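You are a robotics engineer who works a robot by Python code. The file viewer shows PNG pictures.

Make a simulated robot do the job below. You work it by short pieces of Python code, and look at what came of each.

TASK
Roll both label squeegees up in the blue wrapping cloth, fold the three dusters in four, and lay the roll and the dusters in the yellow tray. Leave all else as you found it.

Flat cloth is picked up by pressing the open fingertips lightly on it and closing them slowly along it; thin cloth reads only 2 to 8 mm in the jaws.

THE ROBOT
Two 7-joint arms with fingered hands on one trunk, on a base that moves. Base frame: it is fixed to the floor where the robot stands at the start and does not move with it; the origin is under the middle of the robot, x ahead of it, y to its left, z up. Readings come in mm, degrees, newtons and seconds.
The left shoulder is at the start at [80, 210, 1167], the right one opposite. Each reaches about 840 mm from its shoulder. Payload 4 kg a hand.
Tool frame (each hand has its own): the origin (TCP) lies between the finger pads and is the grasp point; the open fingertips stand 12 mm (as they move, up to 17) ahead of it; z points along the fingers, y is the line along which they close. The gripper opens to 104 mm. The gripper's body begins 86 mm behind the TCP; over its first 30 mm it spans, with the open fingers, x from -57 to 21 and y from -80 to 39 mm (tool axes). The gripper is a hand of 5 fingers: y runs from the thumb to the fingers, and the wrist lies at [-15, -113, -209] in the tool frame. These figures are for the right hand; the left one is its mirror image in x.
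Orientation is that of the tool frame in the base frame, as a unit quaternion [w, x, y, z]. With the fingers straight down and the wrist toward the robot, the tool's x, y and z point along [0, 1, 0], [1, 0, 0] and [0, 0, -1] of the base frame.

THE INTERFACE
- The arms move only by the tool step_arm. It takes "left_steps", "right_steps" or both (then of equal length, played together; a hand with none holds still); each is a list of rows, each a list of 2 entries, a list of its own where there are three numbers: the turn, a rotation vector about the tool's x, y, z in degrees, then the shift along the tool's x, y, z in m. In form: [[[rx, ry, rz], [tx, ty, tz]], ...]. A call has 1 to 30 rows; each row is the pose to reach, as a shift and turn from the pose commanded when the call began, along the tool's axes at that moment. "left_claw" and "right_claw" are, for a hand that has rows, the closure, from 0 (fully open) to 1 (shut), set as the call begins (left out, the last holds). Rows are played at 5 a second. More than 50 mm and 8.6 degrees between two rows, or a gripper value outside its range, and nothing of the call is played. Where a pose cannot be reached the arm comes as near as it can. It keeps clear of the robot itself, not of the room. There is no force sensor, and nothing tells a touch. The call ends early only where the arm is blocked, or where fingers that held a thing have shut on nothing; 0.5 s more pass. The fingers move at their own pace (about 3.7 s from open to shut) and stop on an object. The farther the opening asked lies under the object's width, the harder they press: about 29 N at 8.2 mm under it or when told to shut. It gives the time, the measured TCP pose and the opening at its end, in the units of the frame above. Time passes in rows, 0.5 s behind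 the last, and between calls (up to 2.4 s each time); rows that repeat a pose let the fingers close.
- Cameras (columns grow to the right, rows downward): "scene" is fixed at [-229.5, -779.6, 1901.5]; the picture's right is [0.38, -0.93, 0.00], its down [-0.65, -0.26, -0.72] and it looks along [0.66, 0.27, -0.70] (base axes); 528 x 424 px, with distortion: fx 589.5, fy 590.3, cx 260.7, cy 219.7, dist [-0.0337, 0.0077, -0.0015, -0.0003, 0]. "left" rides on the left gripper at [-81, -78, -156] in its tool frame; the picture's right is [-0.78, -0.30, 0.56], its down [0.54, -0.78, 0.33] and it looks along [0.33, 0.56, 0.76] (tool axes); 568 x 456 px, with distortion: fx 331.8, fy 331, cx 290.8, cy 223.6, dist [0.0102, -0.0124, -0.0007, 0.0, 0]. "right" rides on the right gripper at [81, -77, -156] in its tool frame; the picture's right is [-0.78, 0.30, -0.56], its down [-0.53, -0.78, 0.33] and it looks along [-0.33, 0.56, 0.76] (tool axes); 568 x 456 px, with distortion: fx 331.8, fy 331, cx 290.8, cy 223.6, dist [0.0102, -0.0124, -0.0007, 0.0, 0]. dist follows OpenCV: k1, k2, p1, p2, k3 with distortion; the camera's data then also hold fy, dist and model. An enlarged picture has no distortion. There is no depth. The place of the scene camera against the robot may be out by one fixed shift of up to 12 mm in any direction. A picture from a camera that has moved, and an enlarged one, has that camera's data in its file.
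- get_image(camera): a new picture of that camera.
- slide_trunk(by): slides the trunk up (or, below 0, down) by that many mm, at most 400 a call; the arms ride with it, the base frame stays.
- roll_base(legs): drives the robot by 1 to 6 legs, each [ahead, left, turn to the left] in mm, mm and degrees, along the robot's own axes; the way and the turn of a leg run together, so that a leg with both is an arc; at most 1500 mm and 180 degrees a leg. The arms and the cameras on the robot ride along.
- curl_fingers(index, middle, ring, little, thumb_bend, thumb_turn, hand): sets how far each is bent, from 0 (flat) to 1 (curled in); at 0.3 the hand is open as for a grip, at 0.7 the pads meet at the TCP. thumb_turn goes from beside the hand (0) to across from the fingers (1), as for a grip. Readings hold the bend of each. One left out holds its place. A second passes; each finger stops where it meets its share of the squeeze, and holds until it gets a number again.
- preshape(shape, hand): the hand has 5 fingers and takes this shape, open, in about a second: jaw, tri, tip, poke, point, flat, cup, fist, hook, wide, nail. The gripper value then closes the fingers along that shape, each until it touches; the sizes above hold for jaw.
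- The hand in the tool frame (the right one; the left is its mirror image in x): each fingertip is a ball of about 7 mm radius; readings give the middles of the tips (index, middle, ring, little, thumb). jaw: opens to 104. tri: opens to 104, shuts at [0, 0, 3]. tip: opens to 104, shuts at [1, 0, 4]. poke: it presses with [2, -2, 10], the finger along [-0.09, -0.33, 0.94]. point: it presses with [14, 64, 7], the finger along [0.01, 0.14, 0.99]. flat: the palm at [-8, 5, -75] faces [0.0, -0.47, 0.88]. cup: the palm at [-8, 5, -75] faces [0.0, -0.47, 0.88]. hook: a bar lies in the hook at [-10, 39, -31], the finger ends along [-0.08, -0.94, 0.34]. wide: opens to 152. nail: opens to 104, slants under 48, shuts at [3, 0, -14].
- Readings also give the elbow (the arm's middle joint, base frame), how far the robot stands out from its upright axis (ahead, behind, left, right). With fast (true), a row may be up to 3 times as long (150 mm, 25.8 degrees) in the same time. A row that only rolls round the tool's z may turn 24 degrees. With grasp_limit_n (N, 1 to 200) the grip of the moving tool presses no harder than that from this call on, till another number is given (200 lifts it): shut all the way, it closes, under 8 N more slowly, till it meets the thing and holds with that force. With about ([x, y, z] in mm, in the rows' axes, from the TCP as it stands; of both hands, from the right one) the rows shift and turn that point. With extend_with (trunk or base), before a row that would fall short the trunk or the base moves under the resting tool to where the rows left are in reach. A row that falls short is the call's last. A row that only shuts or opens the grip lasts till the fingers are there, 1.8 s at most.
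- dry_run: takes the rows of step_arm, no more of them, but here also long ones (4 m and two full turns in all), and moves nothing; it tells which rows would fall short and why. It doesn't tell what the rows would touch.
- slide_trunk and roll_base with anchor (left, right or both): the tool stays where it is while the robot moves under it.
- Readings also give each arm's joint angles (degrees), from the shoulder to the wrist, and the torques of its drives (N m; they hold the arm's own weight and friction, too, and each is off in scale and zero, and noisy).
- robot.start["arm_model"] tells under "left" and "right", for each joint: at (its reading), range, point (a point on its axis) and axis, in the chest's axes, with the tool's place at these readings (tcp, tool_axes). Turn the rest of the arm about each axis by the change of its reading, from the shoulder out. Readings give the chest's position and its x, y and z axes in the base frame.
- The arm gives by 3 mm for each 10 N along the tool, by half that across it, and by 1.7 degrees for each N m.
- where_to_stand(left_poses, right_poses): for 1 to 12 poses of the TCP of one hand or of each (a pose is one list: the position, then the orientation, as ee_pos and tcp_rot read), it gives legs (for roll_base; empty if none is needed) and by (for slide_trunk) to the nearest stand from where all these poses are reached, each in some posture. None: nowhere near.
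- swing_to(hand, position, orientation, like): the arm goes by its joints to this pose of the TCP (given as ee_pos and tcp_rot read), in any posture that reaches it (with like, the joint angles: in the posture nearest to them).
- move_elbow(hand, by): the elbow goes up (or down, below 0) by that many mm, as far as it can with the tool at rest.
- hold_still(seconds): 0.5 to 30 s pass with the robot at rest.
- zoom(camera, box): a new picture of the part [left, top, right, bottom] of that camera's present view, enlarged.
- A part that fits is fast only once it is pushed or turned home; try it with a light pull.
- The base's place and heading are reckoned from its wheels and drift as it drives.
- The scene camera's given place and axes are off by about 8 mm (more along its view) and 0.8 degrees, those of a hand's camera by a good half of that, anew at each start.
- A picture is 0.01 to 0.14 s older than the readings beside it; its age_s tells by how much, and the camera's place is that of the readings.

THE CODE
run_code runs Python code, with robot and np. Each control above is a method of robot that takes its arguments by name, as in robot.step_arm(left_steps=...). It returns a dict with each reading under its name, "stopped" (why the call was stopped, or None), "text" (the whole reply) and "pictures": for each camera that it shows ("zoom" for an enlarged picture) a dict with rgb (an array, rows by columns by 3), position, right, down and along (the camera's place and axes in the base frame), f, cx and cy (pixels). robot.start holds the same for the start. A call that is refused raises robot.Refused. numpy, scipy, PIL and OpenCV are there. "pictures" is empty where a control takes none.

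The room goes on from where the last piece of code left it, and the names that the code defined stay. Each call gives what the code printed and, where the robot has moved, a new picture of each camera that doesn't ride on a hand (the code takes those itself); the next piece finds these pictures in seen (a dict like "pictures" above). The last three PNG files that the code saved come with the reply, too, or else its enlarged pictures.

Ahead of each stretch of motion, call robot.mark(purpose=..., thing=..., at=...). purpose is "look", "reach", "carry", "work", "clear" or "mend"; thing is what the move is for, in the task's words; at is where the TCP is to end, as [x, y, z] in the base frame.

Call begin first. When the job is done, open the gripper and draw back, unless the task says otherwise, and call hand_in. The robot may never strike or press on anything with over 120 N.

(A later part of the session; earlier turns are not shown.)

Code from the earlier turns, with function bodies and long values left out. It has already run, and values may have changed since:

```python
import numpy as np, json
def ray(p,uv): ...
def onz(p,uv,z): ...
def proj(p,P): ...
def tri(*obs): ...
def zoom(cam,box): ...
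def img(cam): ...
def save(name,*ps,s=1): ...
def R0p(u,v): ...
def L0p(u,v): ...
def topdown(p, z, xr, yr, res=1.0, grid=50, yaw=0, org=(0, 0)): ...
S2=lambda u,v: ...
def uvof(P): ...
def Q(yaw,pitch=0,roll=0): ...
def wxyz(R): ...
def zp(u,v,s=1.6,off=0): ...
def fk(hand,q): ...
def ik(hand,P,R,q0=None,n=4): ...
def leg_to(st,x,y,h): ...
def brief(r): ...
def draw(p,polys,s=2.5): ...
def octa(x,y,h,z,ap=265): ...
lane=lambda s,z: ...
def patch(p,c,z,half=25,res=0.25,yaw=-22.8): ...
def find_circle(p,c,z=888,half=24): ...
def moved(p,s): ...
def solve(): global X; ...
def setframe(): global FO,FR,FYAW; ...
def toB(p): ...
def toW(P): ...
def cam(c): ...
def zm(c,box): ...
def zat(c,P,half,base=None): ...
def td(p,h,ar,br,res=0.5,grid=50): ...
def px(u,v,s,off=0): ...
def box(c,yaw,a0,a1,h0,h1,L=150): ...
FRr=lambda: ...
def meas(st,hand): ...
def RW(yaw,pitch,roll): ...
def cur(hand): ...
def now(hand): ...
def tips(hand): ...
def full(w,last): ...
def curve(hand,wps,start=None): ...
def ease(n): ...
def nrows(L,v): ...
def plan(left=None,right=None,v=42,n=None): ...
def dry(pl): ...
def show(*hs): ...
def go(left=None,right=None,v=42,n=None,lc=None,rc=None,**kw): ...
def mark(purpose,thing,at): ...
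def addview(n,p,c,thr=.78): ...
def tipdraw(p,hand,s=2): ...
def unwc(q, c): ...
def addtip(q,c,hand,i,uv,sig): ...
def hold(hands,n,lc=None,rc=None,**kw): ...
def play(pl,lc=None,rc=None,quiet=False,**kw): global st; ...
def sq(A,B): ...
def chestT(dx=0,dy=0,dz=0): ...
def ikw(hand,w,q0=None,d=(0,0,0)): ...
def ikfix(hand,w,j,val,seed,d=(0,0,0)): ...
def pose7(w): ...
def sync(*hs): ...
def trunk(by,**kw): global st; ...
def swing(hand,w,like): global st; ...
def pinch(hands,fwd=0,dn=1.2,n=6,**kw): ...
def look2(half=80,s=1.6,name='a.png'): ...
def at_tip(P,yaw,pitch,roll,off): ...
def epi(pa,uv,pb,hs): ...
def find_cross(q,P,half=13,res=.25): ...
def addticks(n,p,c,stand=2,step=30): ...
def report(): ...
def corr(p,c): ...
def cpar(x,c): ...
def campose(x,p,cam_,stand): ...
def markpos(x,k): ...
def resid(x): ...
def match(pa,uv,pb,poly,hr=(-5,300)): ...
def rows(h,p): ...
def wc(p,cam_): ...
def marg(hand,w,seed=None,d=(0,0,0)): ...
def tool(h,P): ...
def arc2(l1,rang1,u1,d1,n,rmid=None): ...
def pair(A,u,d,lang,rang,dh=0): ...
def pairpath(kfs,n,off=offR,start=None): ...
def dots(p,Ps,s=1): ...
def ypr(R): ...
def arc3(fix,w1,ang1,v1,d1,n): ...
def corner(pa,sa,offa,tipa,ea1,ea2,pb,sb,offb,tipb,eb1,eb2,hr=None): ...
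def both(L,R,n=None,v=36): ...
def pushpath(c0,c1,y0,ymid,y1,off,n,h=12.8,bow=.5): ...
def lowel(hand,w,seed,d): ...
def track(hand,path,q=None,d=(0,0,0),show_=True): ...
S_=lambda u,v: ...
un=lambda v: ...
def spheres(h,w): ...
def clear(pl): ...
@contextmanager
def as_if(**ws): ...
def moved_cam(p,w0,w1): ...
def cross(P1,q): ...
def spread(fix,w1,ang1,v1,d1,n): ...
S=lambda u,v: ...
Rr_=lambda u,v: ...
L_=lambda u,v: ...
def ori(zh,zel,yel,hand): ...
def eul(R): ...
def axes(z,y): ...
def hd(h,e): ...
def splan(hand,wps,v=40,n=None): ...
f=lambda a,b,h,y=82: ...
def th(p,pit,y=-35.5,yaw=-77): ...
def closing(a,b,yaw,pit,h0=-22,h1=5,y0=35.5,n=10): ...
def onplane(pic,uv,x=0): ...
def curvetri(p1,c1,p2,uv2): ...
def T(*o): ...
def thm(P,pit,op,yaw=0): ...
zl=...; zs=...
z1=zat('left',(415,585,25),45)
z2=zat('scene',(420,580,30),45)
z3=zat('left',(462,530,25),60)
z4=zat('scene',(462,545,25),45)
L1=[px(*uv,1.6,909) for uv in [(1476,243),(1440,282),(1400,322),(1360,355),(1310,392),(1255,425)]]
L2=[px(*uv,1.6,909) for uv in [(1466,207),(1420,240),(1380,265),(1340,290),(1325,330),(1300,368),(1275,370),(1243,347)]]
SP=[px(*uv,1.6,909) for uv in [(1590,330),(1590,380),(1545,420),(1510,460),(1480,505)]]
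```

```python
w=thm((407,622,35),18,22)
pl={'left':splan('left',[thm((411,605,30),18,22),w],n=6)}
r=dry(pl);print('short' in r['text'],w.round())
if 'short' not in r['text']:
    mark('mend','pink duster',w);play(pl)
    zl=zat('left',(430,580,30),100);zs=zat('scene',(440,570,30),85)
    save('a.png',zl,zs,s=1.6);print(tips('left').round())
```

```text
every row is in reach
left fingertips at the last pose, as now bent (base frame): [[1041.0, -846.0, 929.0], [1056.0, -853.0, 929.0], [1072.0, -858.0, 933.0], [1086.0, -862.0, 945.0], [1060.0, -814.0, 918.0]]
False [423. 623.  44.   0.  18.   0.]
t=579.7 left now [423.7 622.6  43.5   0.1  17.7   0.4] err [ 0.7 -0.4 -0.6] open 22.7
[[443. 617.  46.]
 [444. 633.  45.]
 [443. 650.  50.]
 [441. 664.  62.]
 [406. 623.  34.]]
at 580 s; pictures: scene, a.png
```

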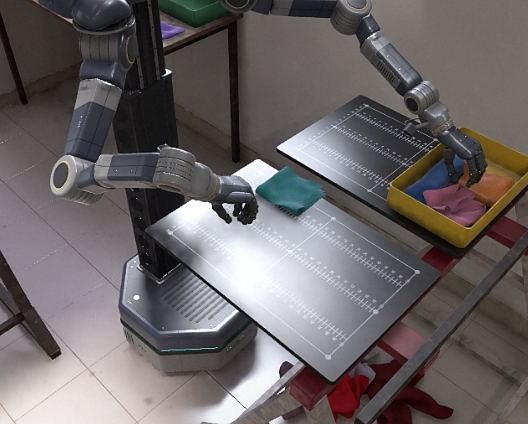

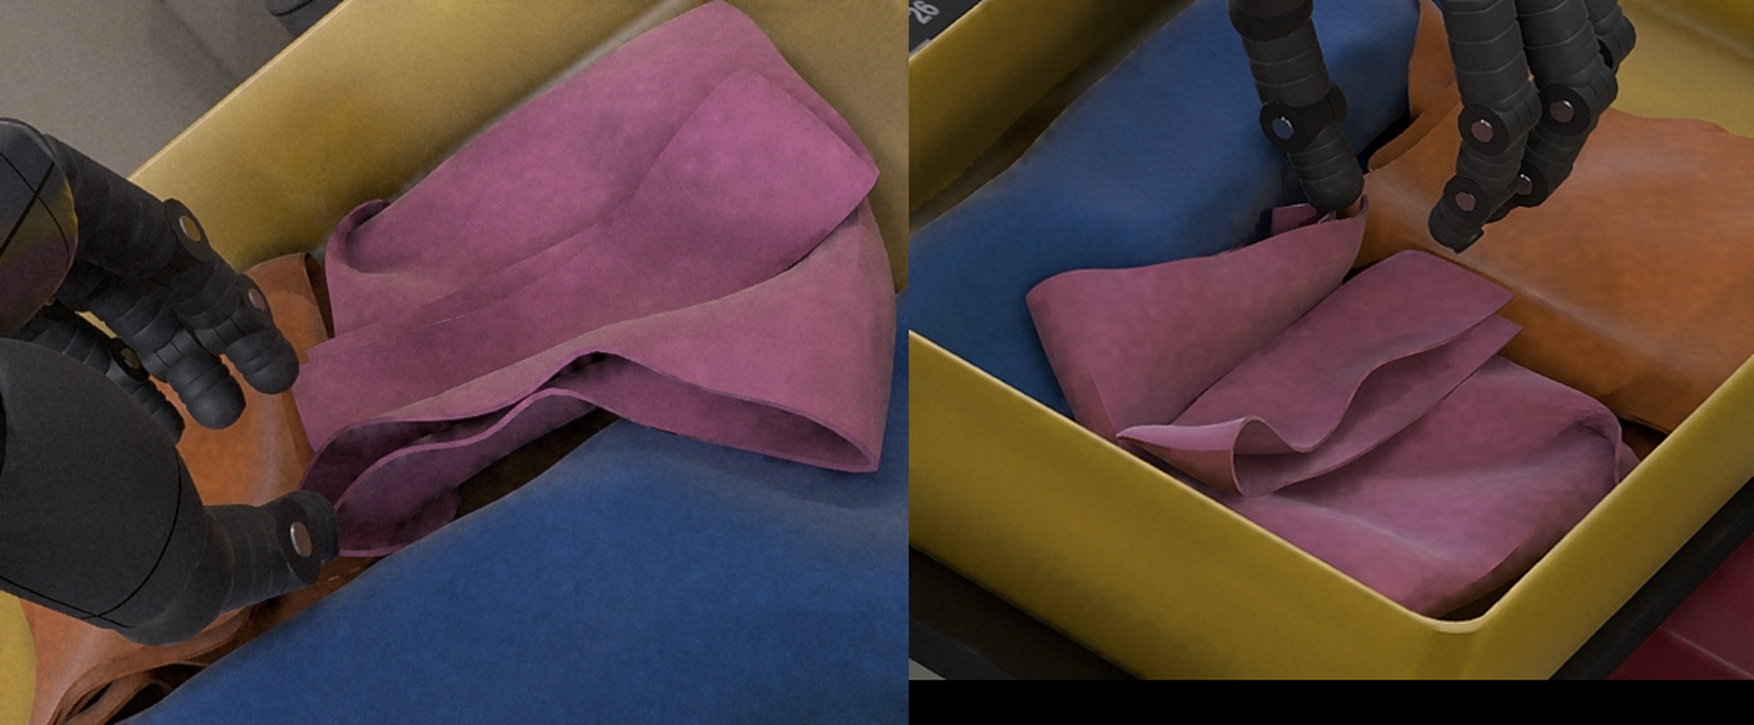

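```python
w=[478,503,72,0,12,0]
pl={'left':splan('left',[[432,605,68,0,17,0],w],v=36)}
r=dry(pl);print('short' in r['text'],marg('left',w),marg('left',[480,500,28,0,12,0]))
if 'short' not in r['text']:
    mark('mend','pink duster',w);play(pl)
    st=robot.preshape(shape='poke',hand='left')
    print(st['stopped'],np.round(st['left_fingertips']),tips('left').round(),now('left'),cur('left'))
    zl=zat('left',(460,510,40),100);zs=zat('scene',(465,520,50),100)
    save('a.png',zl,zs,s=1.6);save('b.png',zat('right',(470,510,80),80),s=1.6)
```

```text
every row is in reach
left fingertips at the last pose, as now bent (base frame): [[909.0, -853.0, 954.0], [924.0, -861.0, 954.0], [939.0, -866.0, 958.0], [953.0, -871.0, 971.0], [928.0, -820.0, 947.0]]
False (25, array([  15.,   79., -107.,   27.,   85.,  -24.,   18.]), array([ 44., 576., 347.])) (13, array([  10.,   73., -105.,   15.,   94.,  -21.,    7.]), array([ 47., 548., 317.]))
t=581.6 left now [479.4 501.4  71.1  -0.   12.    0.3] err [ 1.4 -1.6 -0.9] open 22.7
None [[ -2.   4.   4.]
 [  9.  -4. -46.]
 [ 25.  -6. -52.]
 [ 38.  -8. -56.]
 [-11.   1. -38.]] [[484. 500.  69.]
 [465. 511. 116.]
 [462. 527. 121.]
 [459. 540. 125.]
 [473. 491. 109.]] [479.4 502.4  71.9   0.1  12.1   0.3] [478. 503.  72.   0.  12.   0.]
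at 583 s; pictures: scene, a.png, b.png
```

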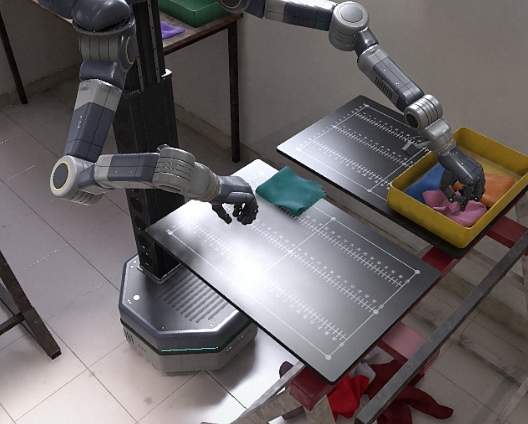

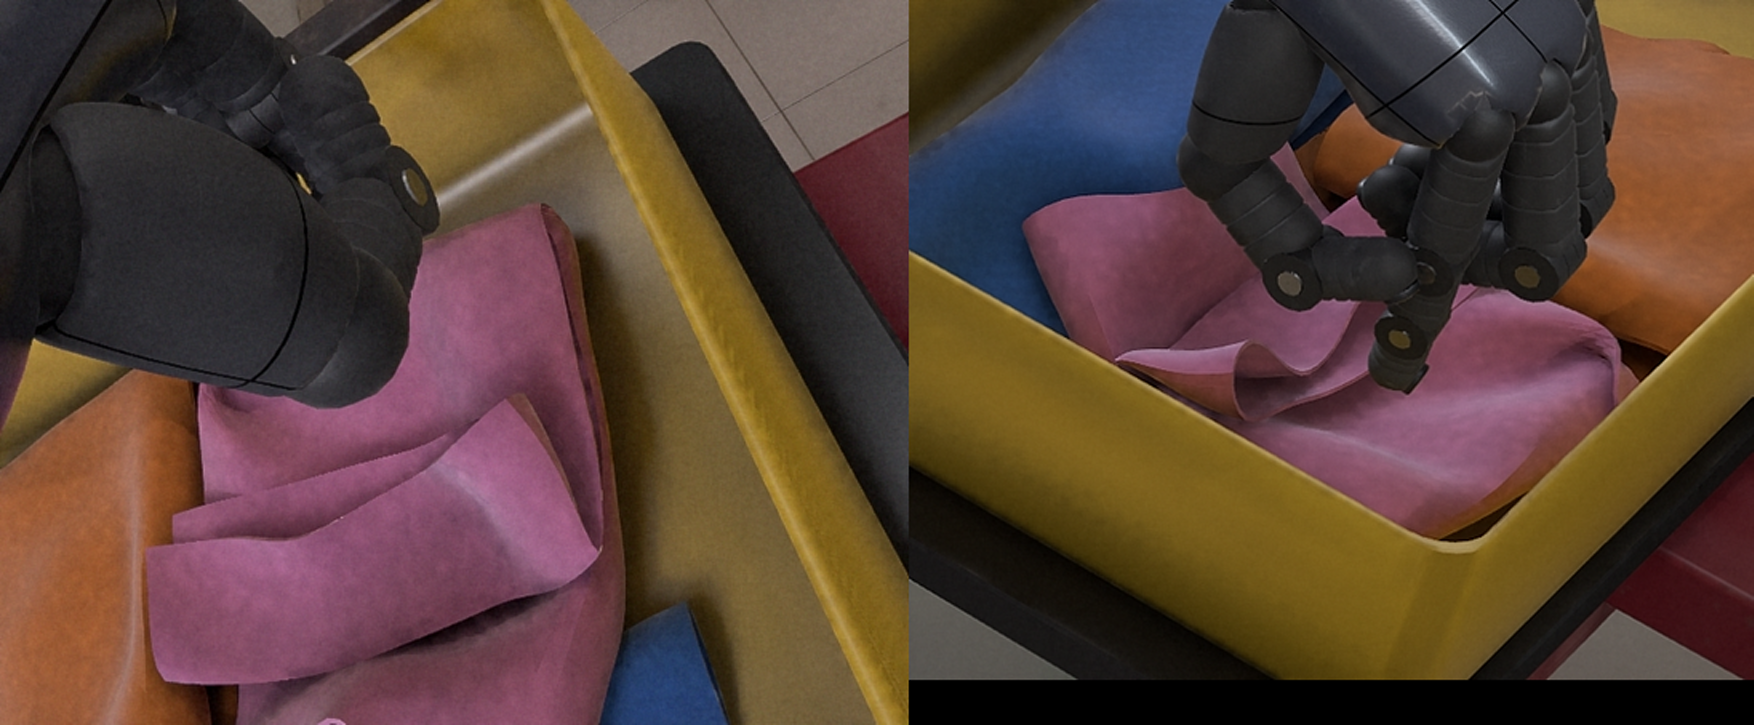

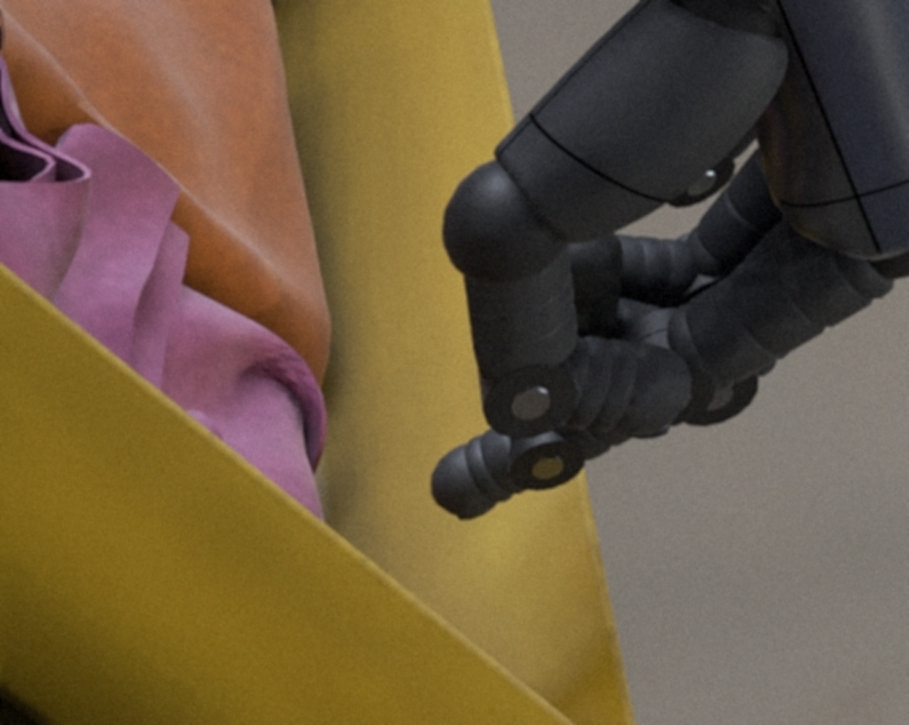

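```python
print('mouth top',T((zl,px(520,395,1.6)),(zs,px(1245,342,1.6,909))))
print('root',T((zl,px(600,550,1.6)),(zs,px(1117,357,1.6,909))))
E1=[px(*uv,1.6,909) for uv in [(1235,375),(1240,410),(1255,421),(1290,405),(1330,387),(1372,365)]]
for uv in [(450,435),(400,452),(350,466),(540,420),(548,440)]: print(uv,match(zl,px(*uv,1.6),zs,E1,(0,60)))
print('spine near corner',[onz(zl,px(545,205,1.6),h).round() for h in (10,20,30)])
print('side',[onz(zl,px(580,350,1.6),h).round() for h in (10,20,30)])
save('a.png',zat('left',(462,500,25),40),zat('scene',(462,505,25),35),s=1.6)
```

```text
mouth top (array([447., 497.,  51.]), [5.3, 5.3], array([ -6., -36.,  13.]))
root (array([419., 495.,  32.]), [1.0, 1.0], array([ -8., -68.,  27.]))
(450, 435) (array([457.3, 526.6,  19.2]), np.float64(0.3))
(400, 452) (array([460.3, 543.1,  16.8]), np.float64(0.1))
(350, 466) (array([463.3, 559.5,  16. ]), np.float64(1.2))
(540, 420) (array([448.9, 500.8,  24.2]), np.float64(16.0))
(548, 440) (array([446.2, 502.4,  19.5]), np.float64(22.8))
spine near corner [array([508., 486.,  10.]), array([501., 483.,  20.]), array([494., 480.,  30.])]
side [array([466., 491.,  10.]), array([461., 488.,  20.]), array([457., 484.,  30.])]
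at 583 s; pictures: a.png
```

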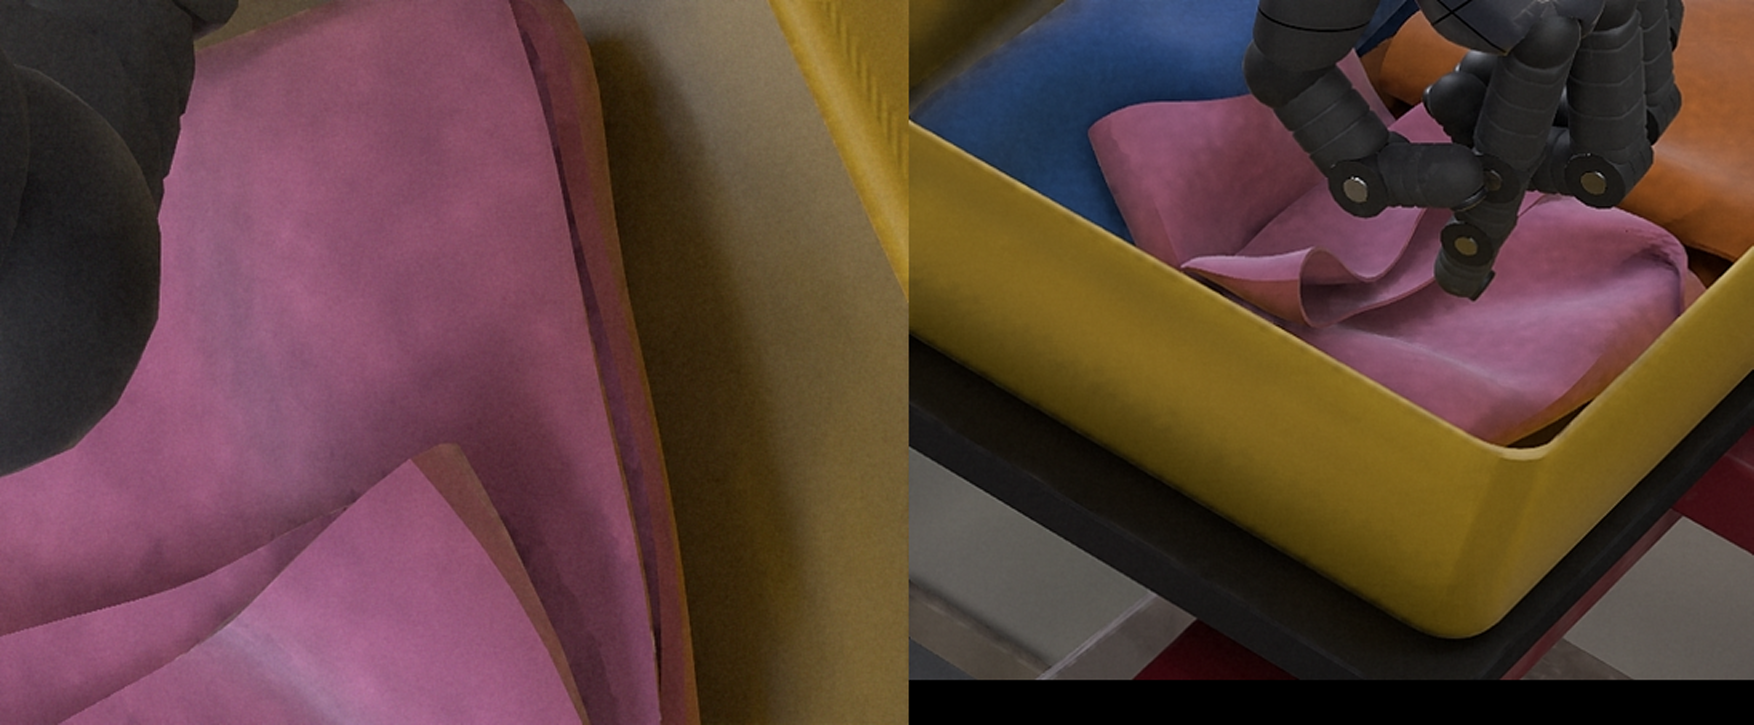

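```python
def pk(P,pit,yaw=0): return at_tip(np.array(P,float)-np.array([1.2,-.8,-.4]),yaw,pit,0,[-2,4,4])
wps=[pk((476,503,36),11),pk((467,503,24),9),pk((451,503,24),6),pk((436,505,31),3),pk((423,509,38),2),pk((413,513,45),2)]
pl=plan(left=wps,n=14)
r=dry(pl);print('short' in r['text'],[marg('left',w)[0] for w in wps])
if 'short' not in r['text']:
    mark('mend','pink duster',wps[-1]);play(pl)
    zl=zat('left',(430,540,30),100);zs=zat('scene',(445,545,30),90)
    save('a.png',zl,zs,s=1.6);print(tips('left').round())
```

```text
every row is in reach
left fingertips at the last pose, as now bent (base frame): [[956.0, -780.0, 928.0], [969.0, -775.0, 976.0], [985.0, -778.0, 983.0], [998.0, -781.0, 987.0], [949.0, -773.0, 969.0]]
False [22, 22, 27, 32, 37, 37]
t=586.4 left now [408.1 514.8  48.9   0.1   2.    0.3] err [ 0.5 -1.  -0.4] open 0.0
[[409. 511.  46.]
 [403. 523.  96.]
 [399. 540. 104.]
 [398. 551. 111.]
 [404. 508.  89.]]
at 586 s; pictures: scene, a.png
```

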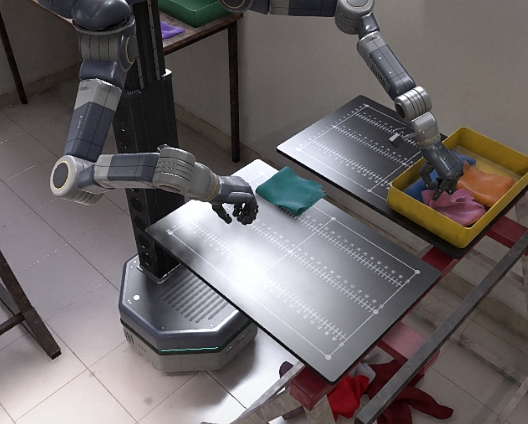

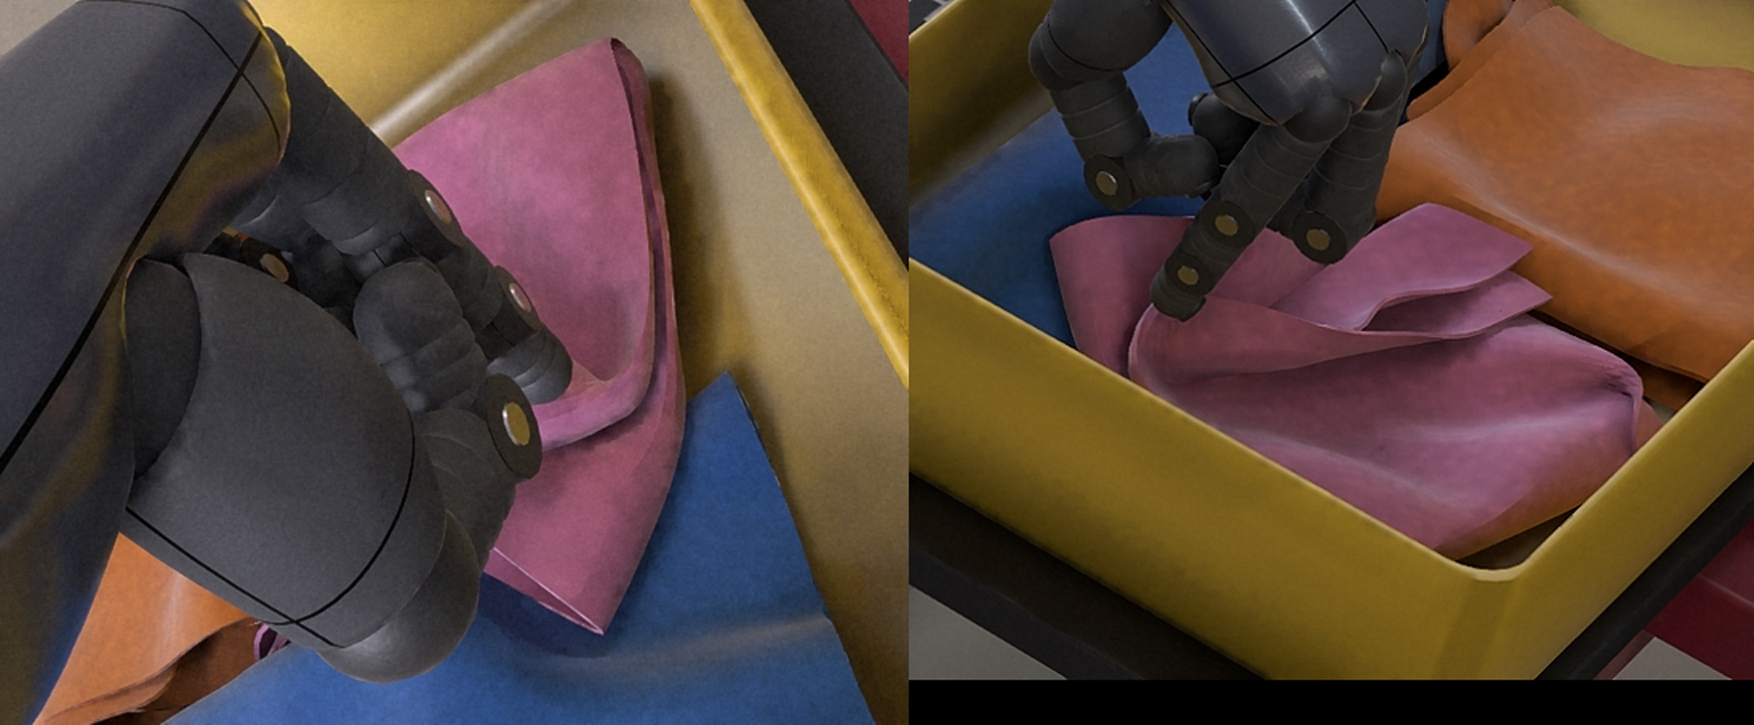

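```python
wps=[pk((419,514,35),2),pk((425,530,28),2),pk((424,562,27),2),pk((421,592,28),2),pk((410,606,36),2)]
pl=plan(left=wps,n=13)
r=dry(pl);print('short' in r['text'],[marg('left',w)[0] for w in wps])
if 'short' not in r['text']:
    mark('mend','pink duster',wps[-1]);play(pl)
    zl=zat('left',(430,560,30),110);zs=zat('scene',(445,555,30),95)
    save('a.png',zl,zs,s=1.6);print(tips('left').round())
```

```text
every row is in reach
left fingertips at the last pose, as now bent (base frame): [[1044.0, -807.0, 920.0], [1057.0, -806.0, 970.0], [1073.0, -809.0, 978.0], [1085.0, -811.0, 985.0], [1043.0, -802.0, 964.0]]
False [33, 33, 31, 29, 33]
t=589.5 left now [404.9 608.5  39.8   0.1   2.    0.3] err [ 0.2 -0.3 -0.5] open 0.0
[[405. 605.  37.]
 [400. 617.  87.]
 [396. 634.  95.]
 [394. 645. 102.]
 [401. 602.  80.]]
at 589 s; pictures: scene, a.png
```

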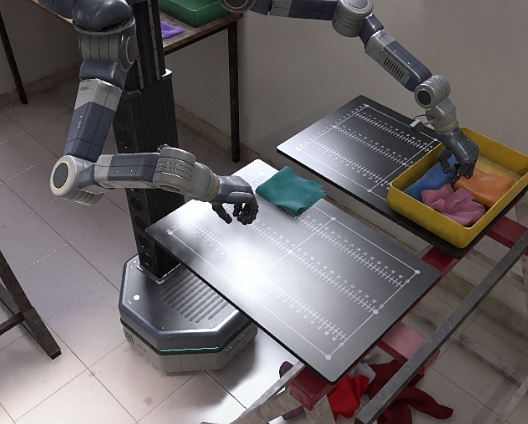

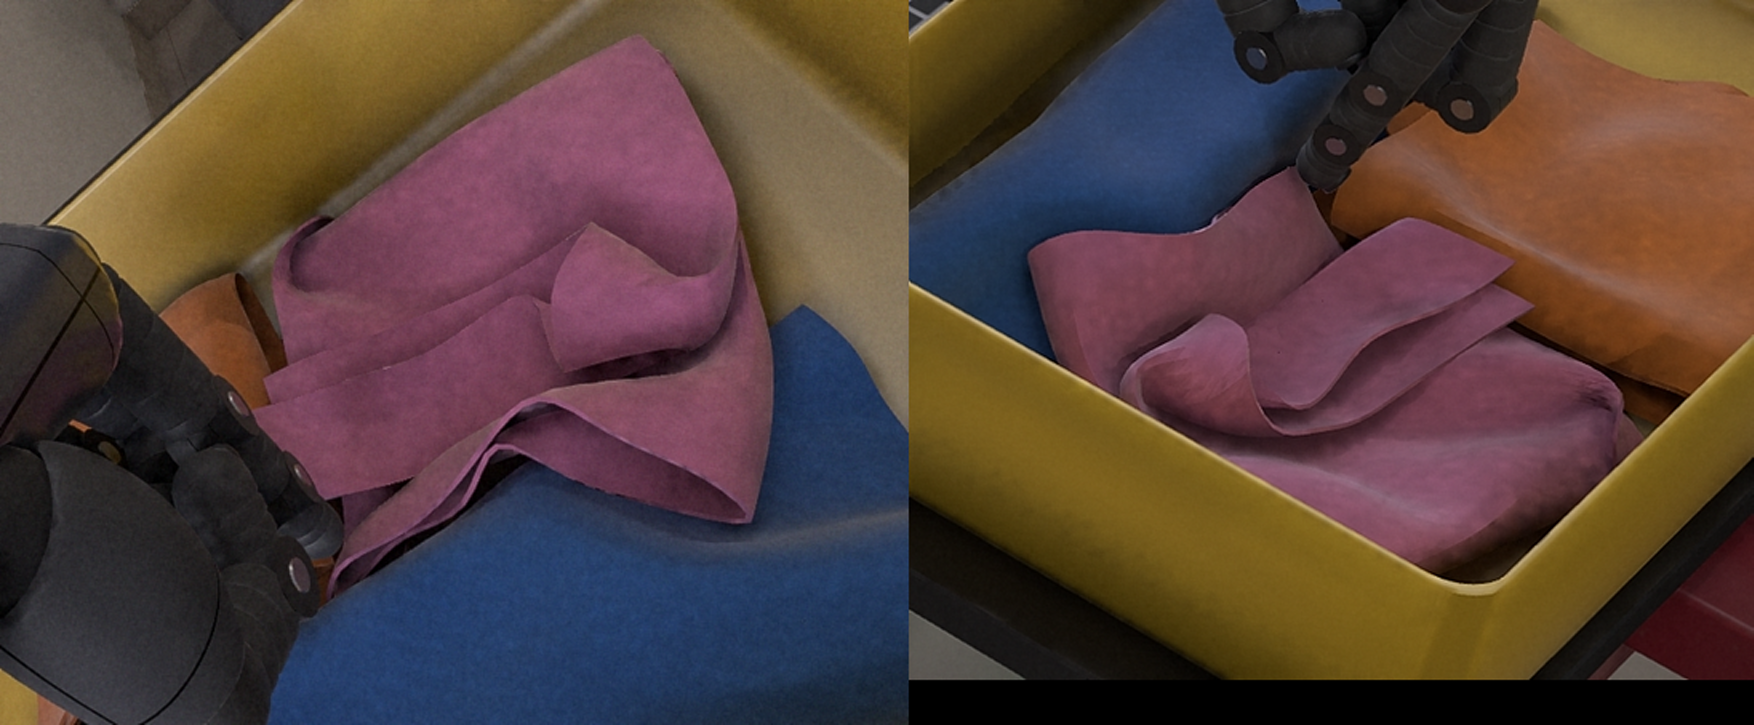

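```python
print({k:v for k,v in st.items() if k.startswith('left') and ('bend' in k or 'curl' in k or 'finger' in k)})
print('c1',T((zl,px(263,377,1.6)),(zs,px(1535,307,1.6,909))))
print('c2',T((zl,px(254,409,1.6)),(zs,px(1515,262,1.6,909))))
E1=[px(*uv,1.6,909) for uv in [(1535,307),(1490,335),(1440,370),(1380,410),(1340,429),(1290,436),(1265,415),(1250,370)]]
for uv in [(330,350),(400,320),(470,292),(530,262),(585,228)]: print('L1',match(zl,px(*uv,1.6),zs,E1,(0,60)))
print('low loop',T((zl,px(752,522,1.6)),(zs,px(1030,252,1.6,909))))
print('c3',T((zl,px(330,592,1.6)),(zs,px(1292,168,1.6,909))))
E3=[px(*uv,1.6,909) for uv in [(1030,252),(1080,231),(1140,234),(1200,232),(1240,205),(1292,168)]]
for uv in [(700,485),(620,437),(545,400),(480,440),(420,500)]: print('L3',match(zl,px(*uv,1.6),zs,E3,(0,60)))
print('spine',[onz(zl,px(*uv,1.6),15).round() for uv in [(640,35),(480,118),(325,217)]])
save('a.png',zat('left',(450,550,25),55),zat('scene',(455,555,20),45),s=1.6)
```

```text
{'left_bend': [0.71, 0.93, 0.95, 0.96, 1.0, 1.0], 'left_fingertips': [[-3.4, 0.3, 3.0], [8.5, -3.5, -47.6], [25.5, -6.7, -55.4], [36.9, -8.2, -62.0], [-6.7, -2.9, -40.7]]}
c1 (array([472., 617.,  20.]), [0.8, 0.8], array([ 8., 66., 22.]))
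c2 (array([460., 621.,  26.]), [2.1, 2.1], array([13., 55., 16.]))
L1 (array([466.9, 593.3,  17.5]), np.float64(0.2))
L1 (array([463.2, 571.1,  15. ]), np.float64(0.2))
L1 (array([458.7, 550.5,  13.2]), np.float64(0.3))
L1 (array([453.2, 533. ,  16.5]), np.float64(0.2))
L1 (array([444.5, 518.2,  26.8]), np.float64(3.9))
low loop (array([365., 526.,  31.]), [0.9, 0.9], array([-83., -40.,   7.]))
c3 (array([396., 614.,  27.]), [0.3, 0.3], array([  5., -10.,  13.]))
L3 (array([372.4, 529.2,  38.5]), np.float64(0.3))
L3 (array([385.5, 536.1,  44.5]), np.float64(0.1))
L3 (array([398.7, 544.2,  47.8]), np.float64(0.3))
L3 (array([400.9, 560.2,  43.5]), np.float64(0.2))
L3 (array([399. , 579.5,  37.5]), np.float64(0.4))
spine [array([497., 478.,  15.]), array([510., 523.,  15.]), array([517., 578.,  15.])]
at 589 s; pictures: a.png
```

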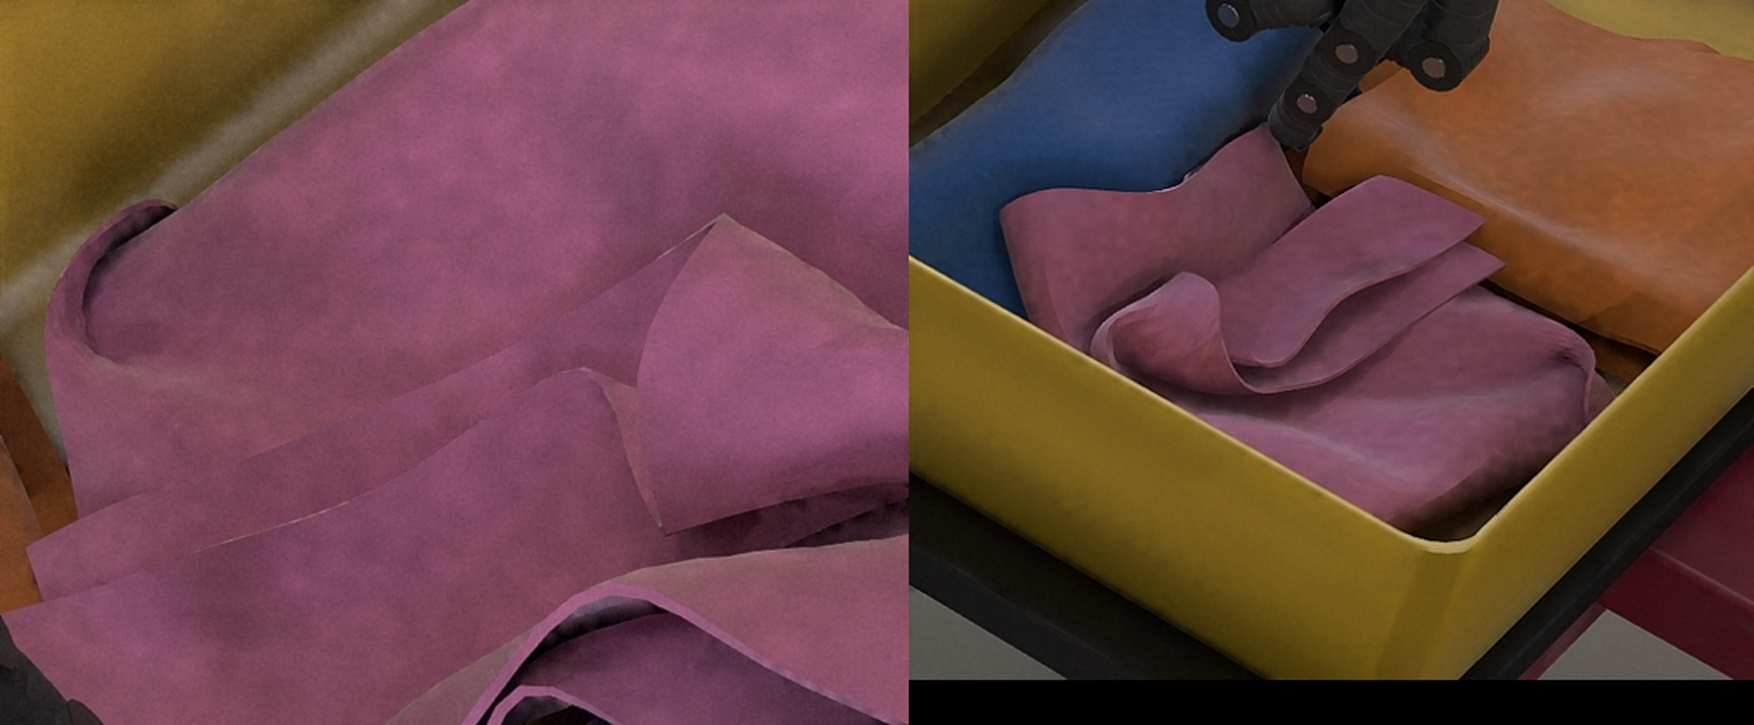

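```python
w=[476,552,46,-10,14,0]
pl={'left':splan('left',[[412,602,60,0,4,0],[455,568,62,-6,11,0],w],v=36)}
r=dry(pl);print('short' in r['text'],marg('left',w)[0],marg('left',[474,552,15,-10,14,0])[0],marg('left',[474,552,15,-10,11,0])[0])
if 'short' not in r['text']:
    mark('mend','pink duster',w);play(pl)
    st=robot.curl_fingers(middle=.70,ring=.69,hand='left')
    print(st['stopped'],st['left_bend'],np.round(st['left_fingertips'],1),tips('left').round(1),now('left'))
    zl=zat('left',(460,555,30),100);zs=zat('scene',(465,555,40),90)
    save('a.png',zl,zs,s=1.6)
```

```text
every row is in reach
left fingertips at the last pose, as now bent (base frame): [[965.0, -853.0, 925.0], [983.0, -845.0, 973.0], [999.0, -850.0, 980.0], [1012.0, -853.0, 986.0], [969.0, -840.0, 967.0]]
False 10 -2 -6
t=590.8 left now [477.3 551.5  44.9  -9.6  13.8   0.2] err [ 1.3 -0.5 -1.1] open 0.0
None [0.71, 0.88, 0.89, 0.96, 1.0, 1.0] [[ -3.4   0.3   3. ]
 [  8.8  -2.8 -37.7]
 [ 24.7  -5.8 -44.7]
 [ 36.9  -8.2 -62. ]
 [ -6.7  -2.9 -40.7]] [[478.  548.1  42.4]
 [467.5 562.1  81.2]
 [465.6 578.5  87.3]
 [461.2 591.6 103.6]
 [464.1 547.   84. ]] [477.6 551.6  45.2  -9.6  13.8   0.2]
at 592 s; pictures: scene, a.png
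```

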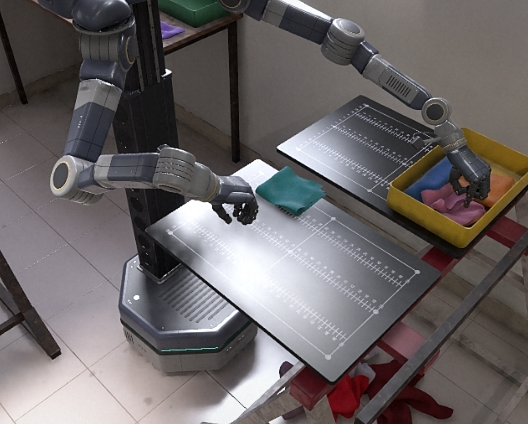

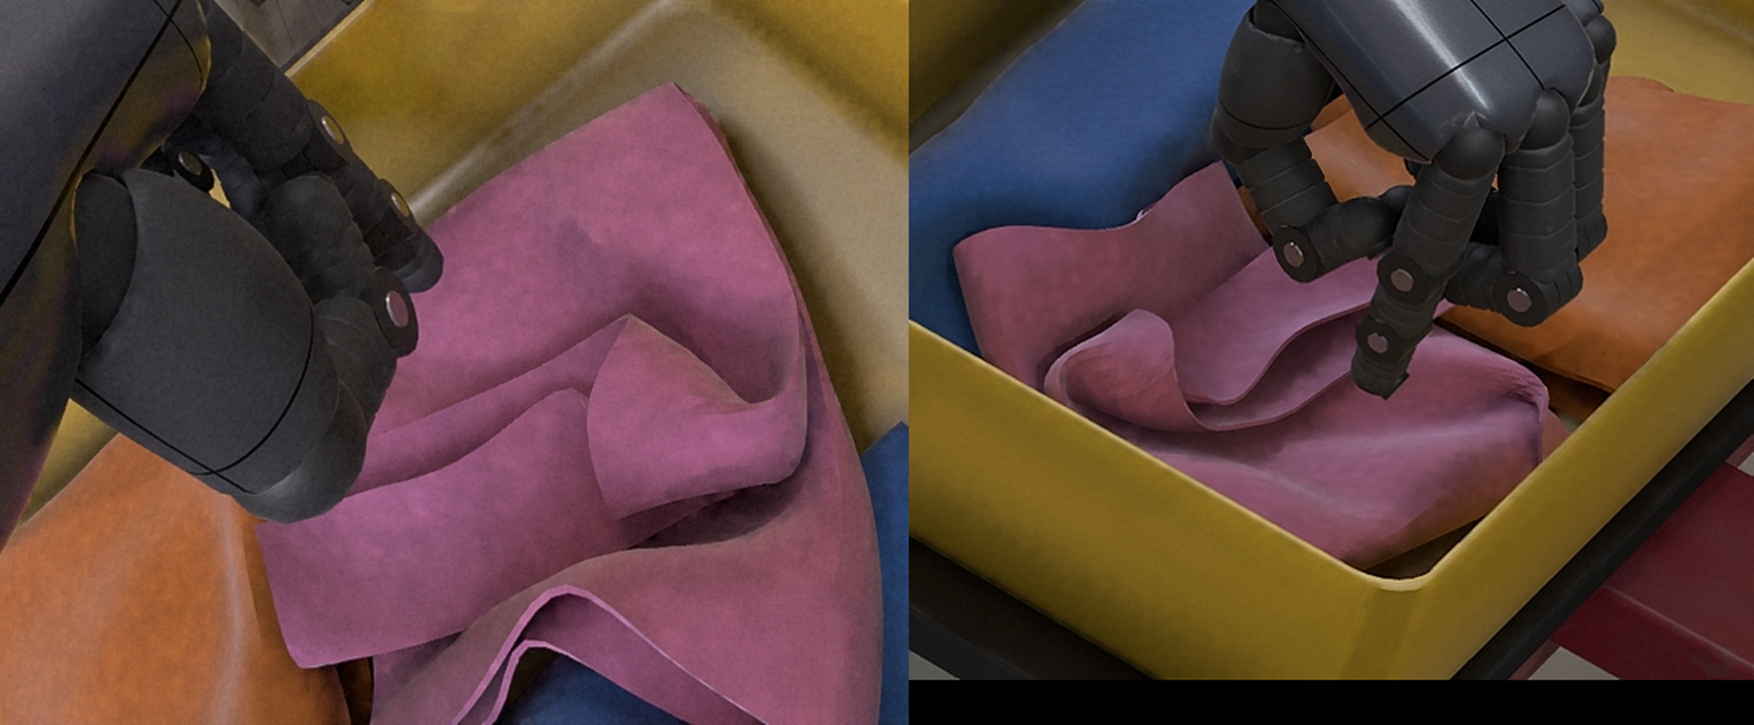

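```python
g=robot.get_image(camera='left')
print(g.get('left_bend'),g.get('left_fingertips'),g.get('time_s'))
print(st['text'][:1500])
```

```text
None None None
time_s: 592.0
left_ee_pos: [968.0, -854.4, 927.8]
left_tcp_rot: [0.116, 0.956, -0.267, -0.031]
left_opening: 29.3
left_shape: fingers
left_bend: [0.71, 0.88, 0.89, 0.96, 1.0, 1.0]
left_fingertips: [[-3.4, 0.3, 3.0], [8.8, -2.8, -37.7], [24.7, -5.8, -44.7], [36.9, -8.2, -62.0], [-6.7, -2.9, -40.7]]
left_joint angles: [16.3, 71.7, -82.6, 12.1, 108.2, -27.0, -37.6]
left_joint torques: [0.05, 18.64, 0.6, 1.12, 0.21, 0.86, 0.29]
left_elbow: [1155.0, -447.0, 1187.0]
right_ee_pos: [600.2, -393.5, 1032.4]
right_tcp_rot: [0.034, 0.871, 0.489, 0.022]
right_opening: 9.1
right_shape: jaw
right_bend: [0.67, 0.68, 0.67, 0.67, 0.66, 1.0]
right_fingertips: [[6.1, 11.1, 3.7], [-11.1, 11.2, 4.0], [-27.7, 11.3, -0.1], [-41.5, 14.2, -11.7], [-1.1, -10.4, 2.3]]
right_joint angles: [57.8, 53.2, -55.9, 87.5, 85.5, -95.7, -58.0]
right_joint torques: [0.29, 13.48, 5.04, 2.6, 0.65, 0.9, -0.06]
right_elbow: [515.0, -71.0, 1094.0]
trunk travel left (down, up): [-658.0, 182.0]
robot x, y, heading: [972.2, -18.8, -108.4]
stands out: [840.0, 270.0, 370.0, 480.0]
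chest position: [968.4, -24.4, 1283.1]
chest axes: [[-0.3117, -0.9502, -0.0032], [0.9502, -0.3117, 0.0003], [-0.0013, -0.003, 1.0]]
at 592 s; pictures: none, as the robot has not moved
```

```python
save('a.png',zat('right',(470,560,70),70),zat('scene',(470,555,60),70),s=1.6)
print(g['text'][:600])
```

```text
taken
at 592 s; pictures: a.png
```

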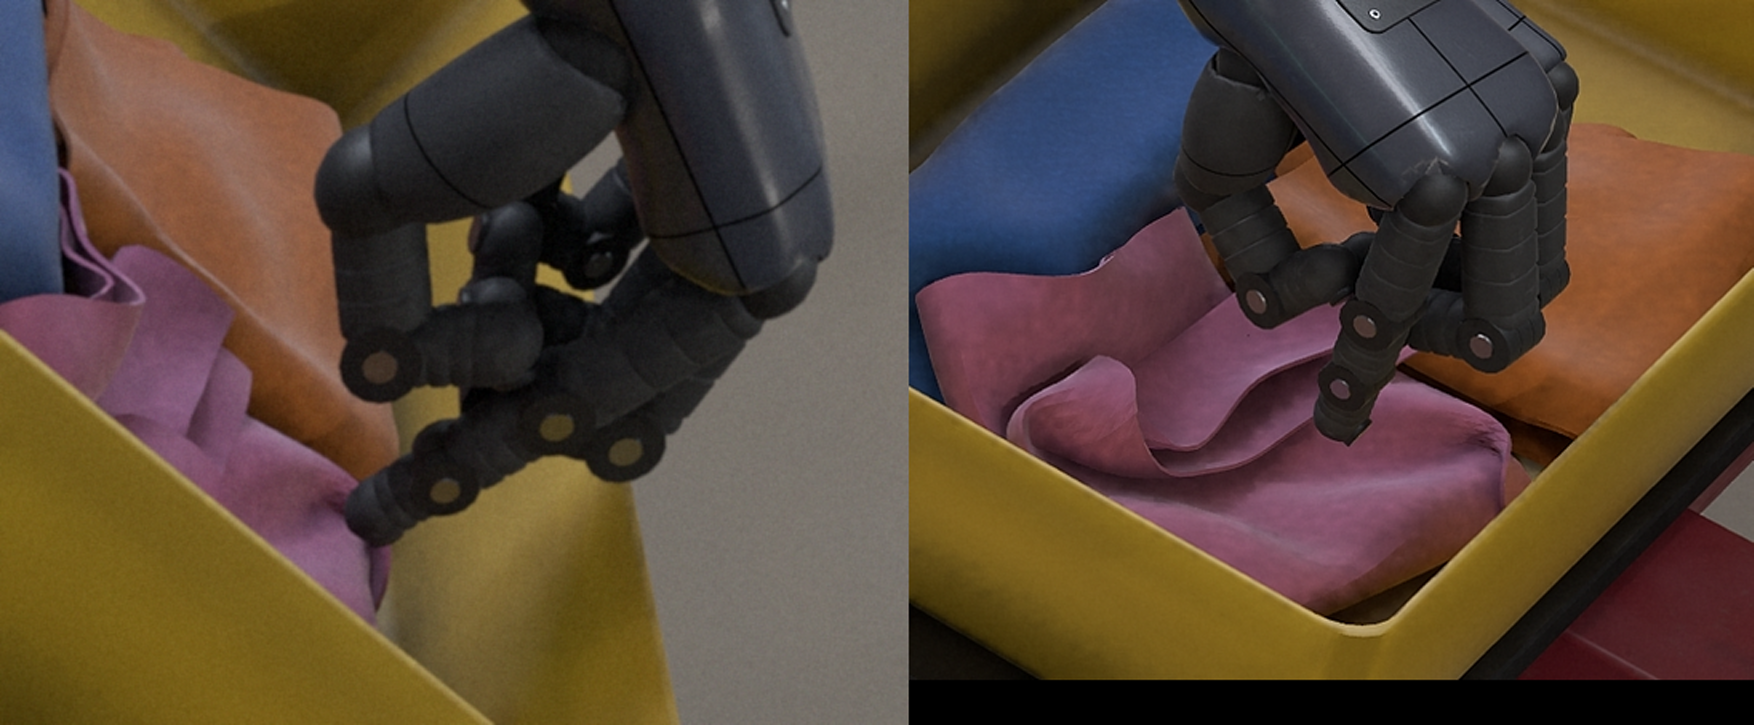

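```python
st=robot.curl_fingers(middle=.70,ring=.69,hand='left')
print(st['stopped'],st['time_s'],st['left_bend'],np.round(st['left_fingertips'],1))
print([l for l in st['text'].split('\n') if not l.startswith(('left_','right_'))])
```

```text
None 594.0 [0.71, 0.83, 0.82, 0.96, 1.0, 1.0] [[ -3.4   0.3   3. ]
 [  8.3  -5.  -26.1]
 [ 25.1  -5.9 -30. ]
 [ 36.9  -8.2 -62. ]
 [ -6.7  -2.9 -40.7]]
['time_s: 594.0', 'trunk travel left (down, up): [-658.0, 182.0]', 'robot x, y, heading: [972.2, -18.8, -108.4]', 'stands out: [840.0, 270.0, 380.0, 480.0]', 'chest position: [968.5, -24.3, 1283.1]', 'chest axes: [[-0.3117, -0.9502, -0.0032], [0.9502, -0.3117, 0.0002], [-0.0012, -0.003, 1.0]]']
at 594 s; pictures: scene
```

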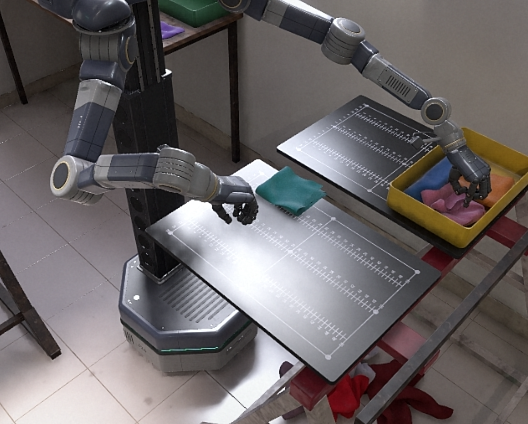

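```python
for i in range(3):
    st=robot.curl_fingers(middle=.70,ring=.69,hand='left')
    print(st['stopped'],st['time_s'],st['left_bend'],np.round(st['left_fingertips'],1)[:3].tolist())
    if st['left_bend'][1]<.725 and st['left_bend'][2]<.715: break
print(tips('left').round(1))
```

```text
None 595.3 [0.71, 0.8, 0.8, 0.96, 1.0, 1.0] [[-3.4, 0.3, 3.0], [10.9, -4.5, -17.8], [25.2, -5.7, -23.0]]
None 596.6 [0.71, 0.76, 0.77, 0.96, 1.0, 1.0] [[-3.4, 0.3, 3.0], [9.5, -2.8, -10.1], [26.3, -2.9, -16.0]]
None 597.9 [0.71, 0.73, 0.74, 0.96, 1.0, 1.0] [[-3.4, 0.3, 3.0], [9.4, 1.7, -2.0], [27.2, 0.9, -9.0]]
[[477.  547.7  42.9]
 [479.3 560.2  48.1]
 [479.8 578.2  54.7]
 [460.2 591.2 104.1]
 [463.1 546.5  84.5]]
at 598 s; pictures: scene
```

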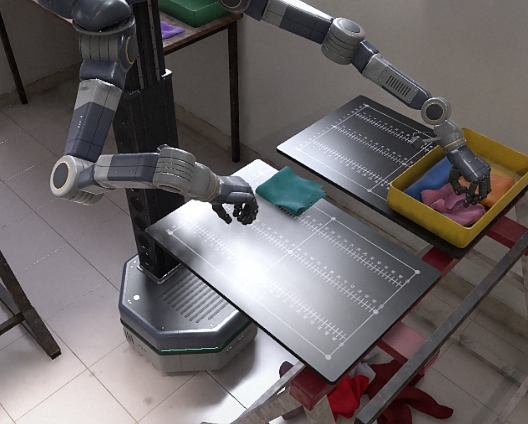

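```python
FT=np.array([[-3.4,.3,3],[10,7,4],[27,7,0]])
def rk(P,pit,yaw=-10,roll=0): return at_tip(np.array(P,float)-np.array([1.2,-.6,-.6]),yaw,pit,roll,FT[0])
for roll in (-6,0,6):
    for pit in (15,17,19):
        w=rk((471,546,12),pit,-8,roll);print(roll,pit,marg('left',w)[0],(w[:3]+RW(*w[3:6]).apply(FT)).round(1).tolist())
```

```text
-6 15 1 [[469.8, 546.6, 12.6], [478.3, 558.9, 12.0], [479.7, 576.2, 14.0]]
-6 17 6 [[469.8, 546.6, 12.6], [478.3, 559.0, 12.2], [479.6, 576.3, 14.2]]
-6 19 10 [[469.8, 546.6, 12.6], [478.3, 559.0, 12.4], [479.4, 576.3, 14.4]]
0 15 11 [[469.8, 546.6, 12.6], [478.3, 558.9, 13.4], [479.7, 575.9, 17.2]]
0 17 14 [[469.8, 546.6, 12.6], [478.3, 558.9, 13.6], [479.5, 575.9, 17.4]]
0 19 16 [[469.8, 546.6, 12.6], [478.3, 558.9, 13.8], [479.3, 576.0, 17.6]]
6 15 17 [[469.8, 546.6, 12.6], [478.3, 558.8, 14.8], [479.6, 575.3, 20.4]]
6 17 19 [[469.8, 546.6, 12.6], [478.3, 558.8, 15.0], [479.4, 575.3, 20.6]]
6 19 21 [[469.8, 546.6, 12.6], [478.2, 558.7, 15.2], [479.2, 575.3, 20.8]]
at 598 s; pictures: none, as the robot has not moved
```

```python
w=rk((469,547,11.5),15,-3,-4)
pl=plan(left=[rk((473,547,28),15,-5,-3),w],n=7)
r=dry(pl);print('short' in r['text'],marg('left',w)[0])
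if 'short' not in r['text']:
    mark('mend','pink duster',w);play(pl)
    print(st['left_bend'],tips('left').round(1))
    zl=zat('left',(460,555,20),80);zs=zat('scene',(460,555,25),55)
    save('a.png',zl,zs,s=1.6)
```

```text
every row is in reach
left fingertips at the last pose, as now bent (base frame): [[967.0, -845.0, 894.0], [979.0, -851.0, 899.0], [996.0, -855.0, 904.0], [1018.0, -839.0, 952.0], [973.0, -831.0, 936.0]]
False 14
t=599.7 left now [467.9 550.8  14.7  -2.8  14.8  -3.6] err [ 1.  -0.5  0. ] open 29.1
[0.71, 0.7, 0.7, 0.96, 1.0, 1.0] [[468.8 547.1  12.1]
 [477.  561.3  11.9]
 [477.  578.8  15.4]
 [446.2 592.4  70.1]
 [454.5 547.2  53.7]]
at 600 s; pictures: scene, a.png
```

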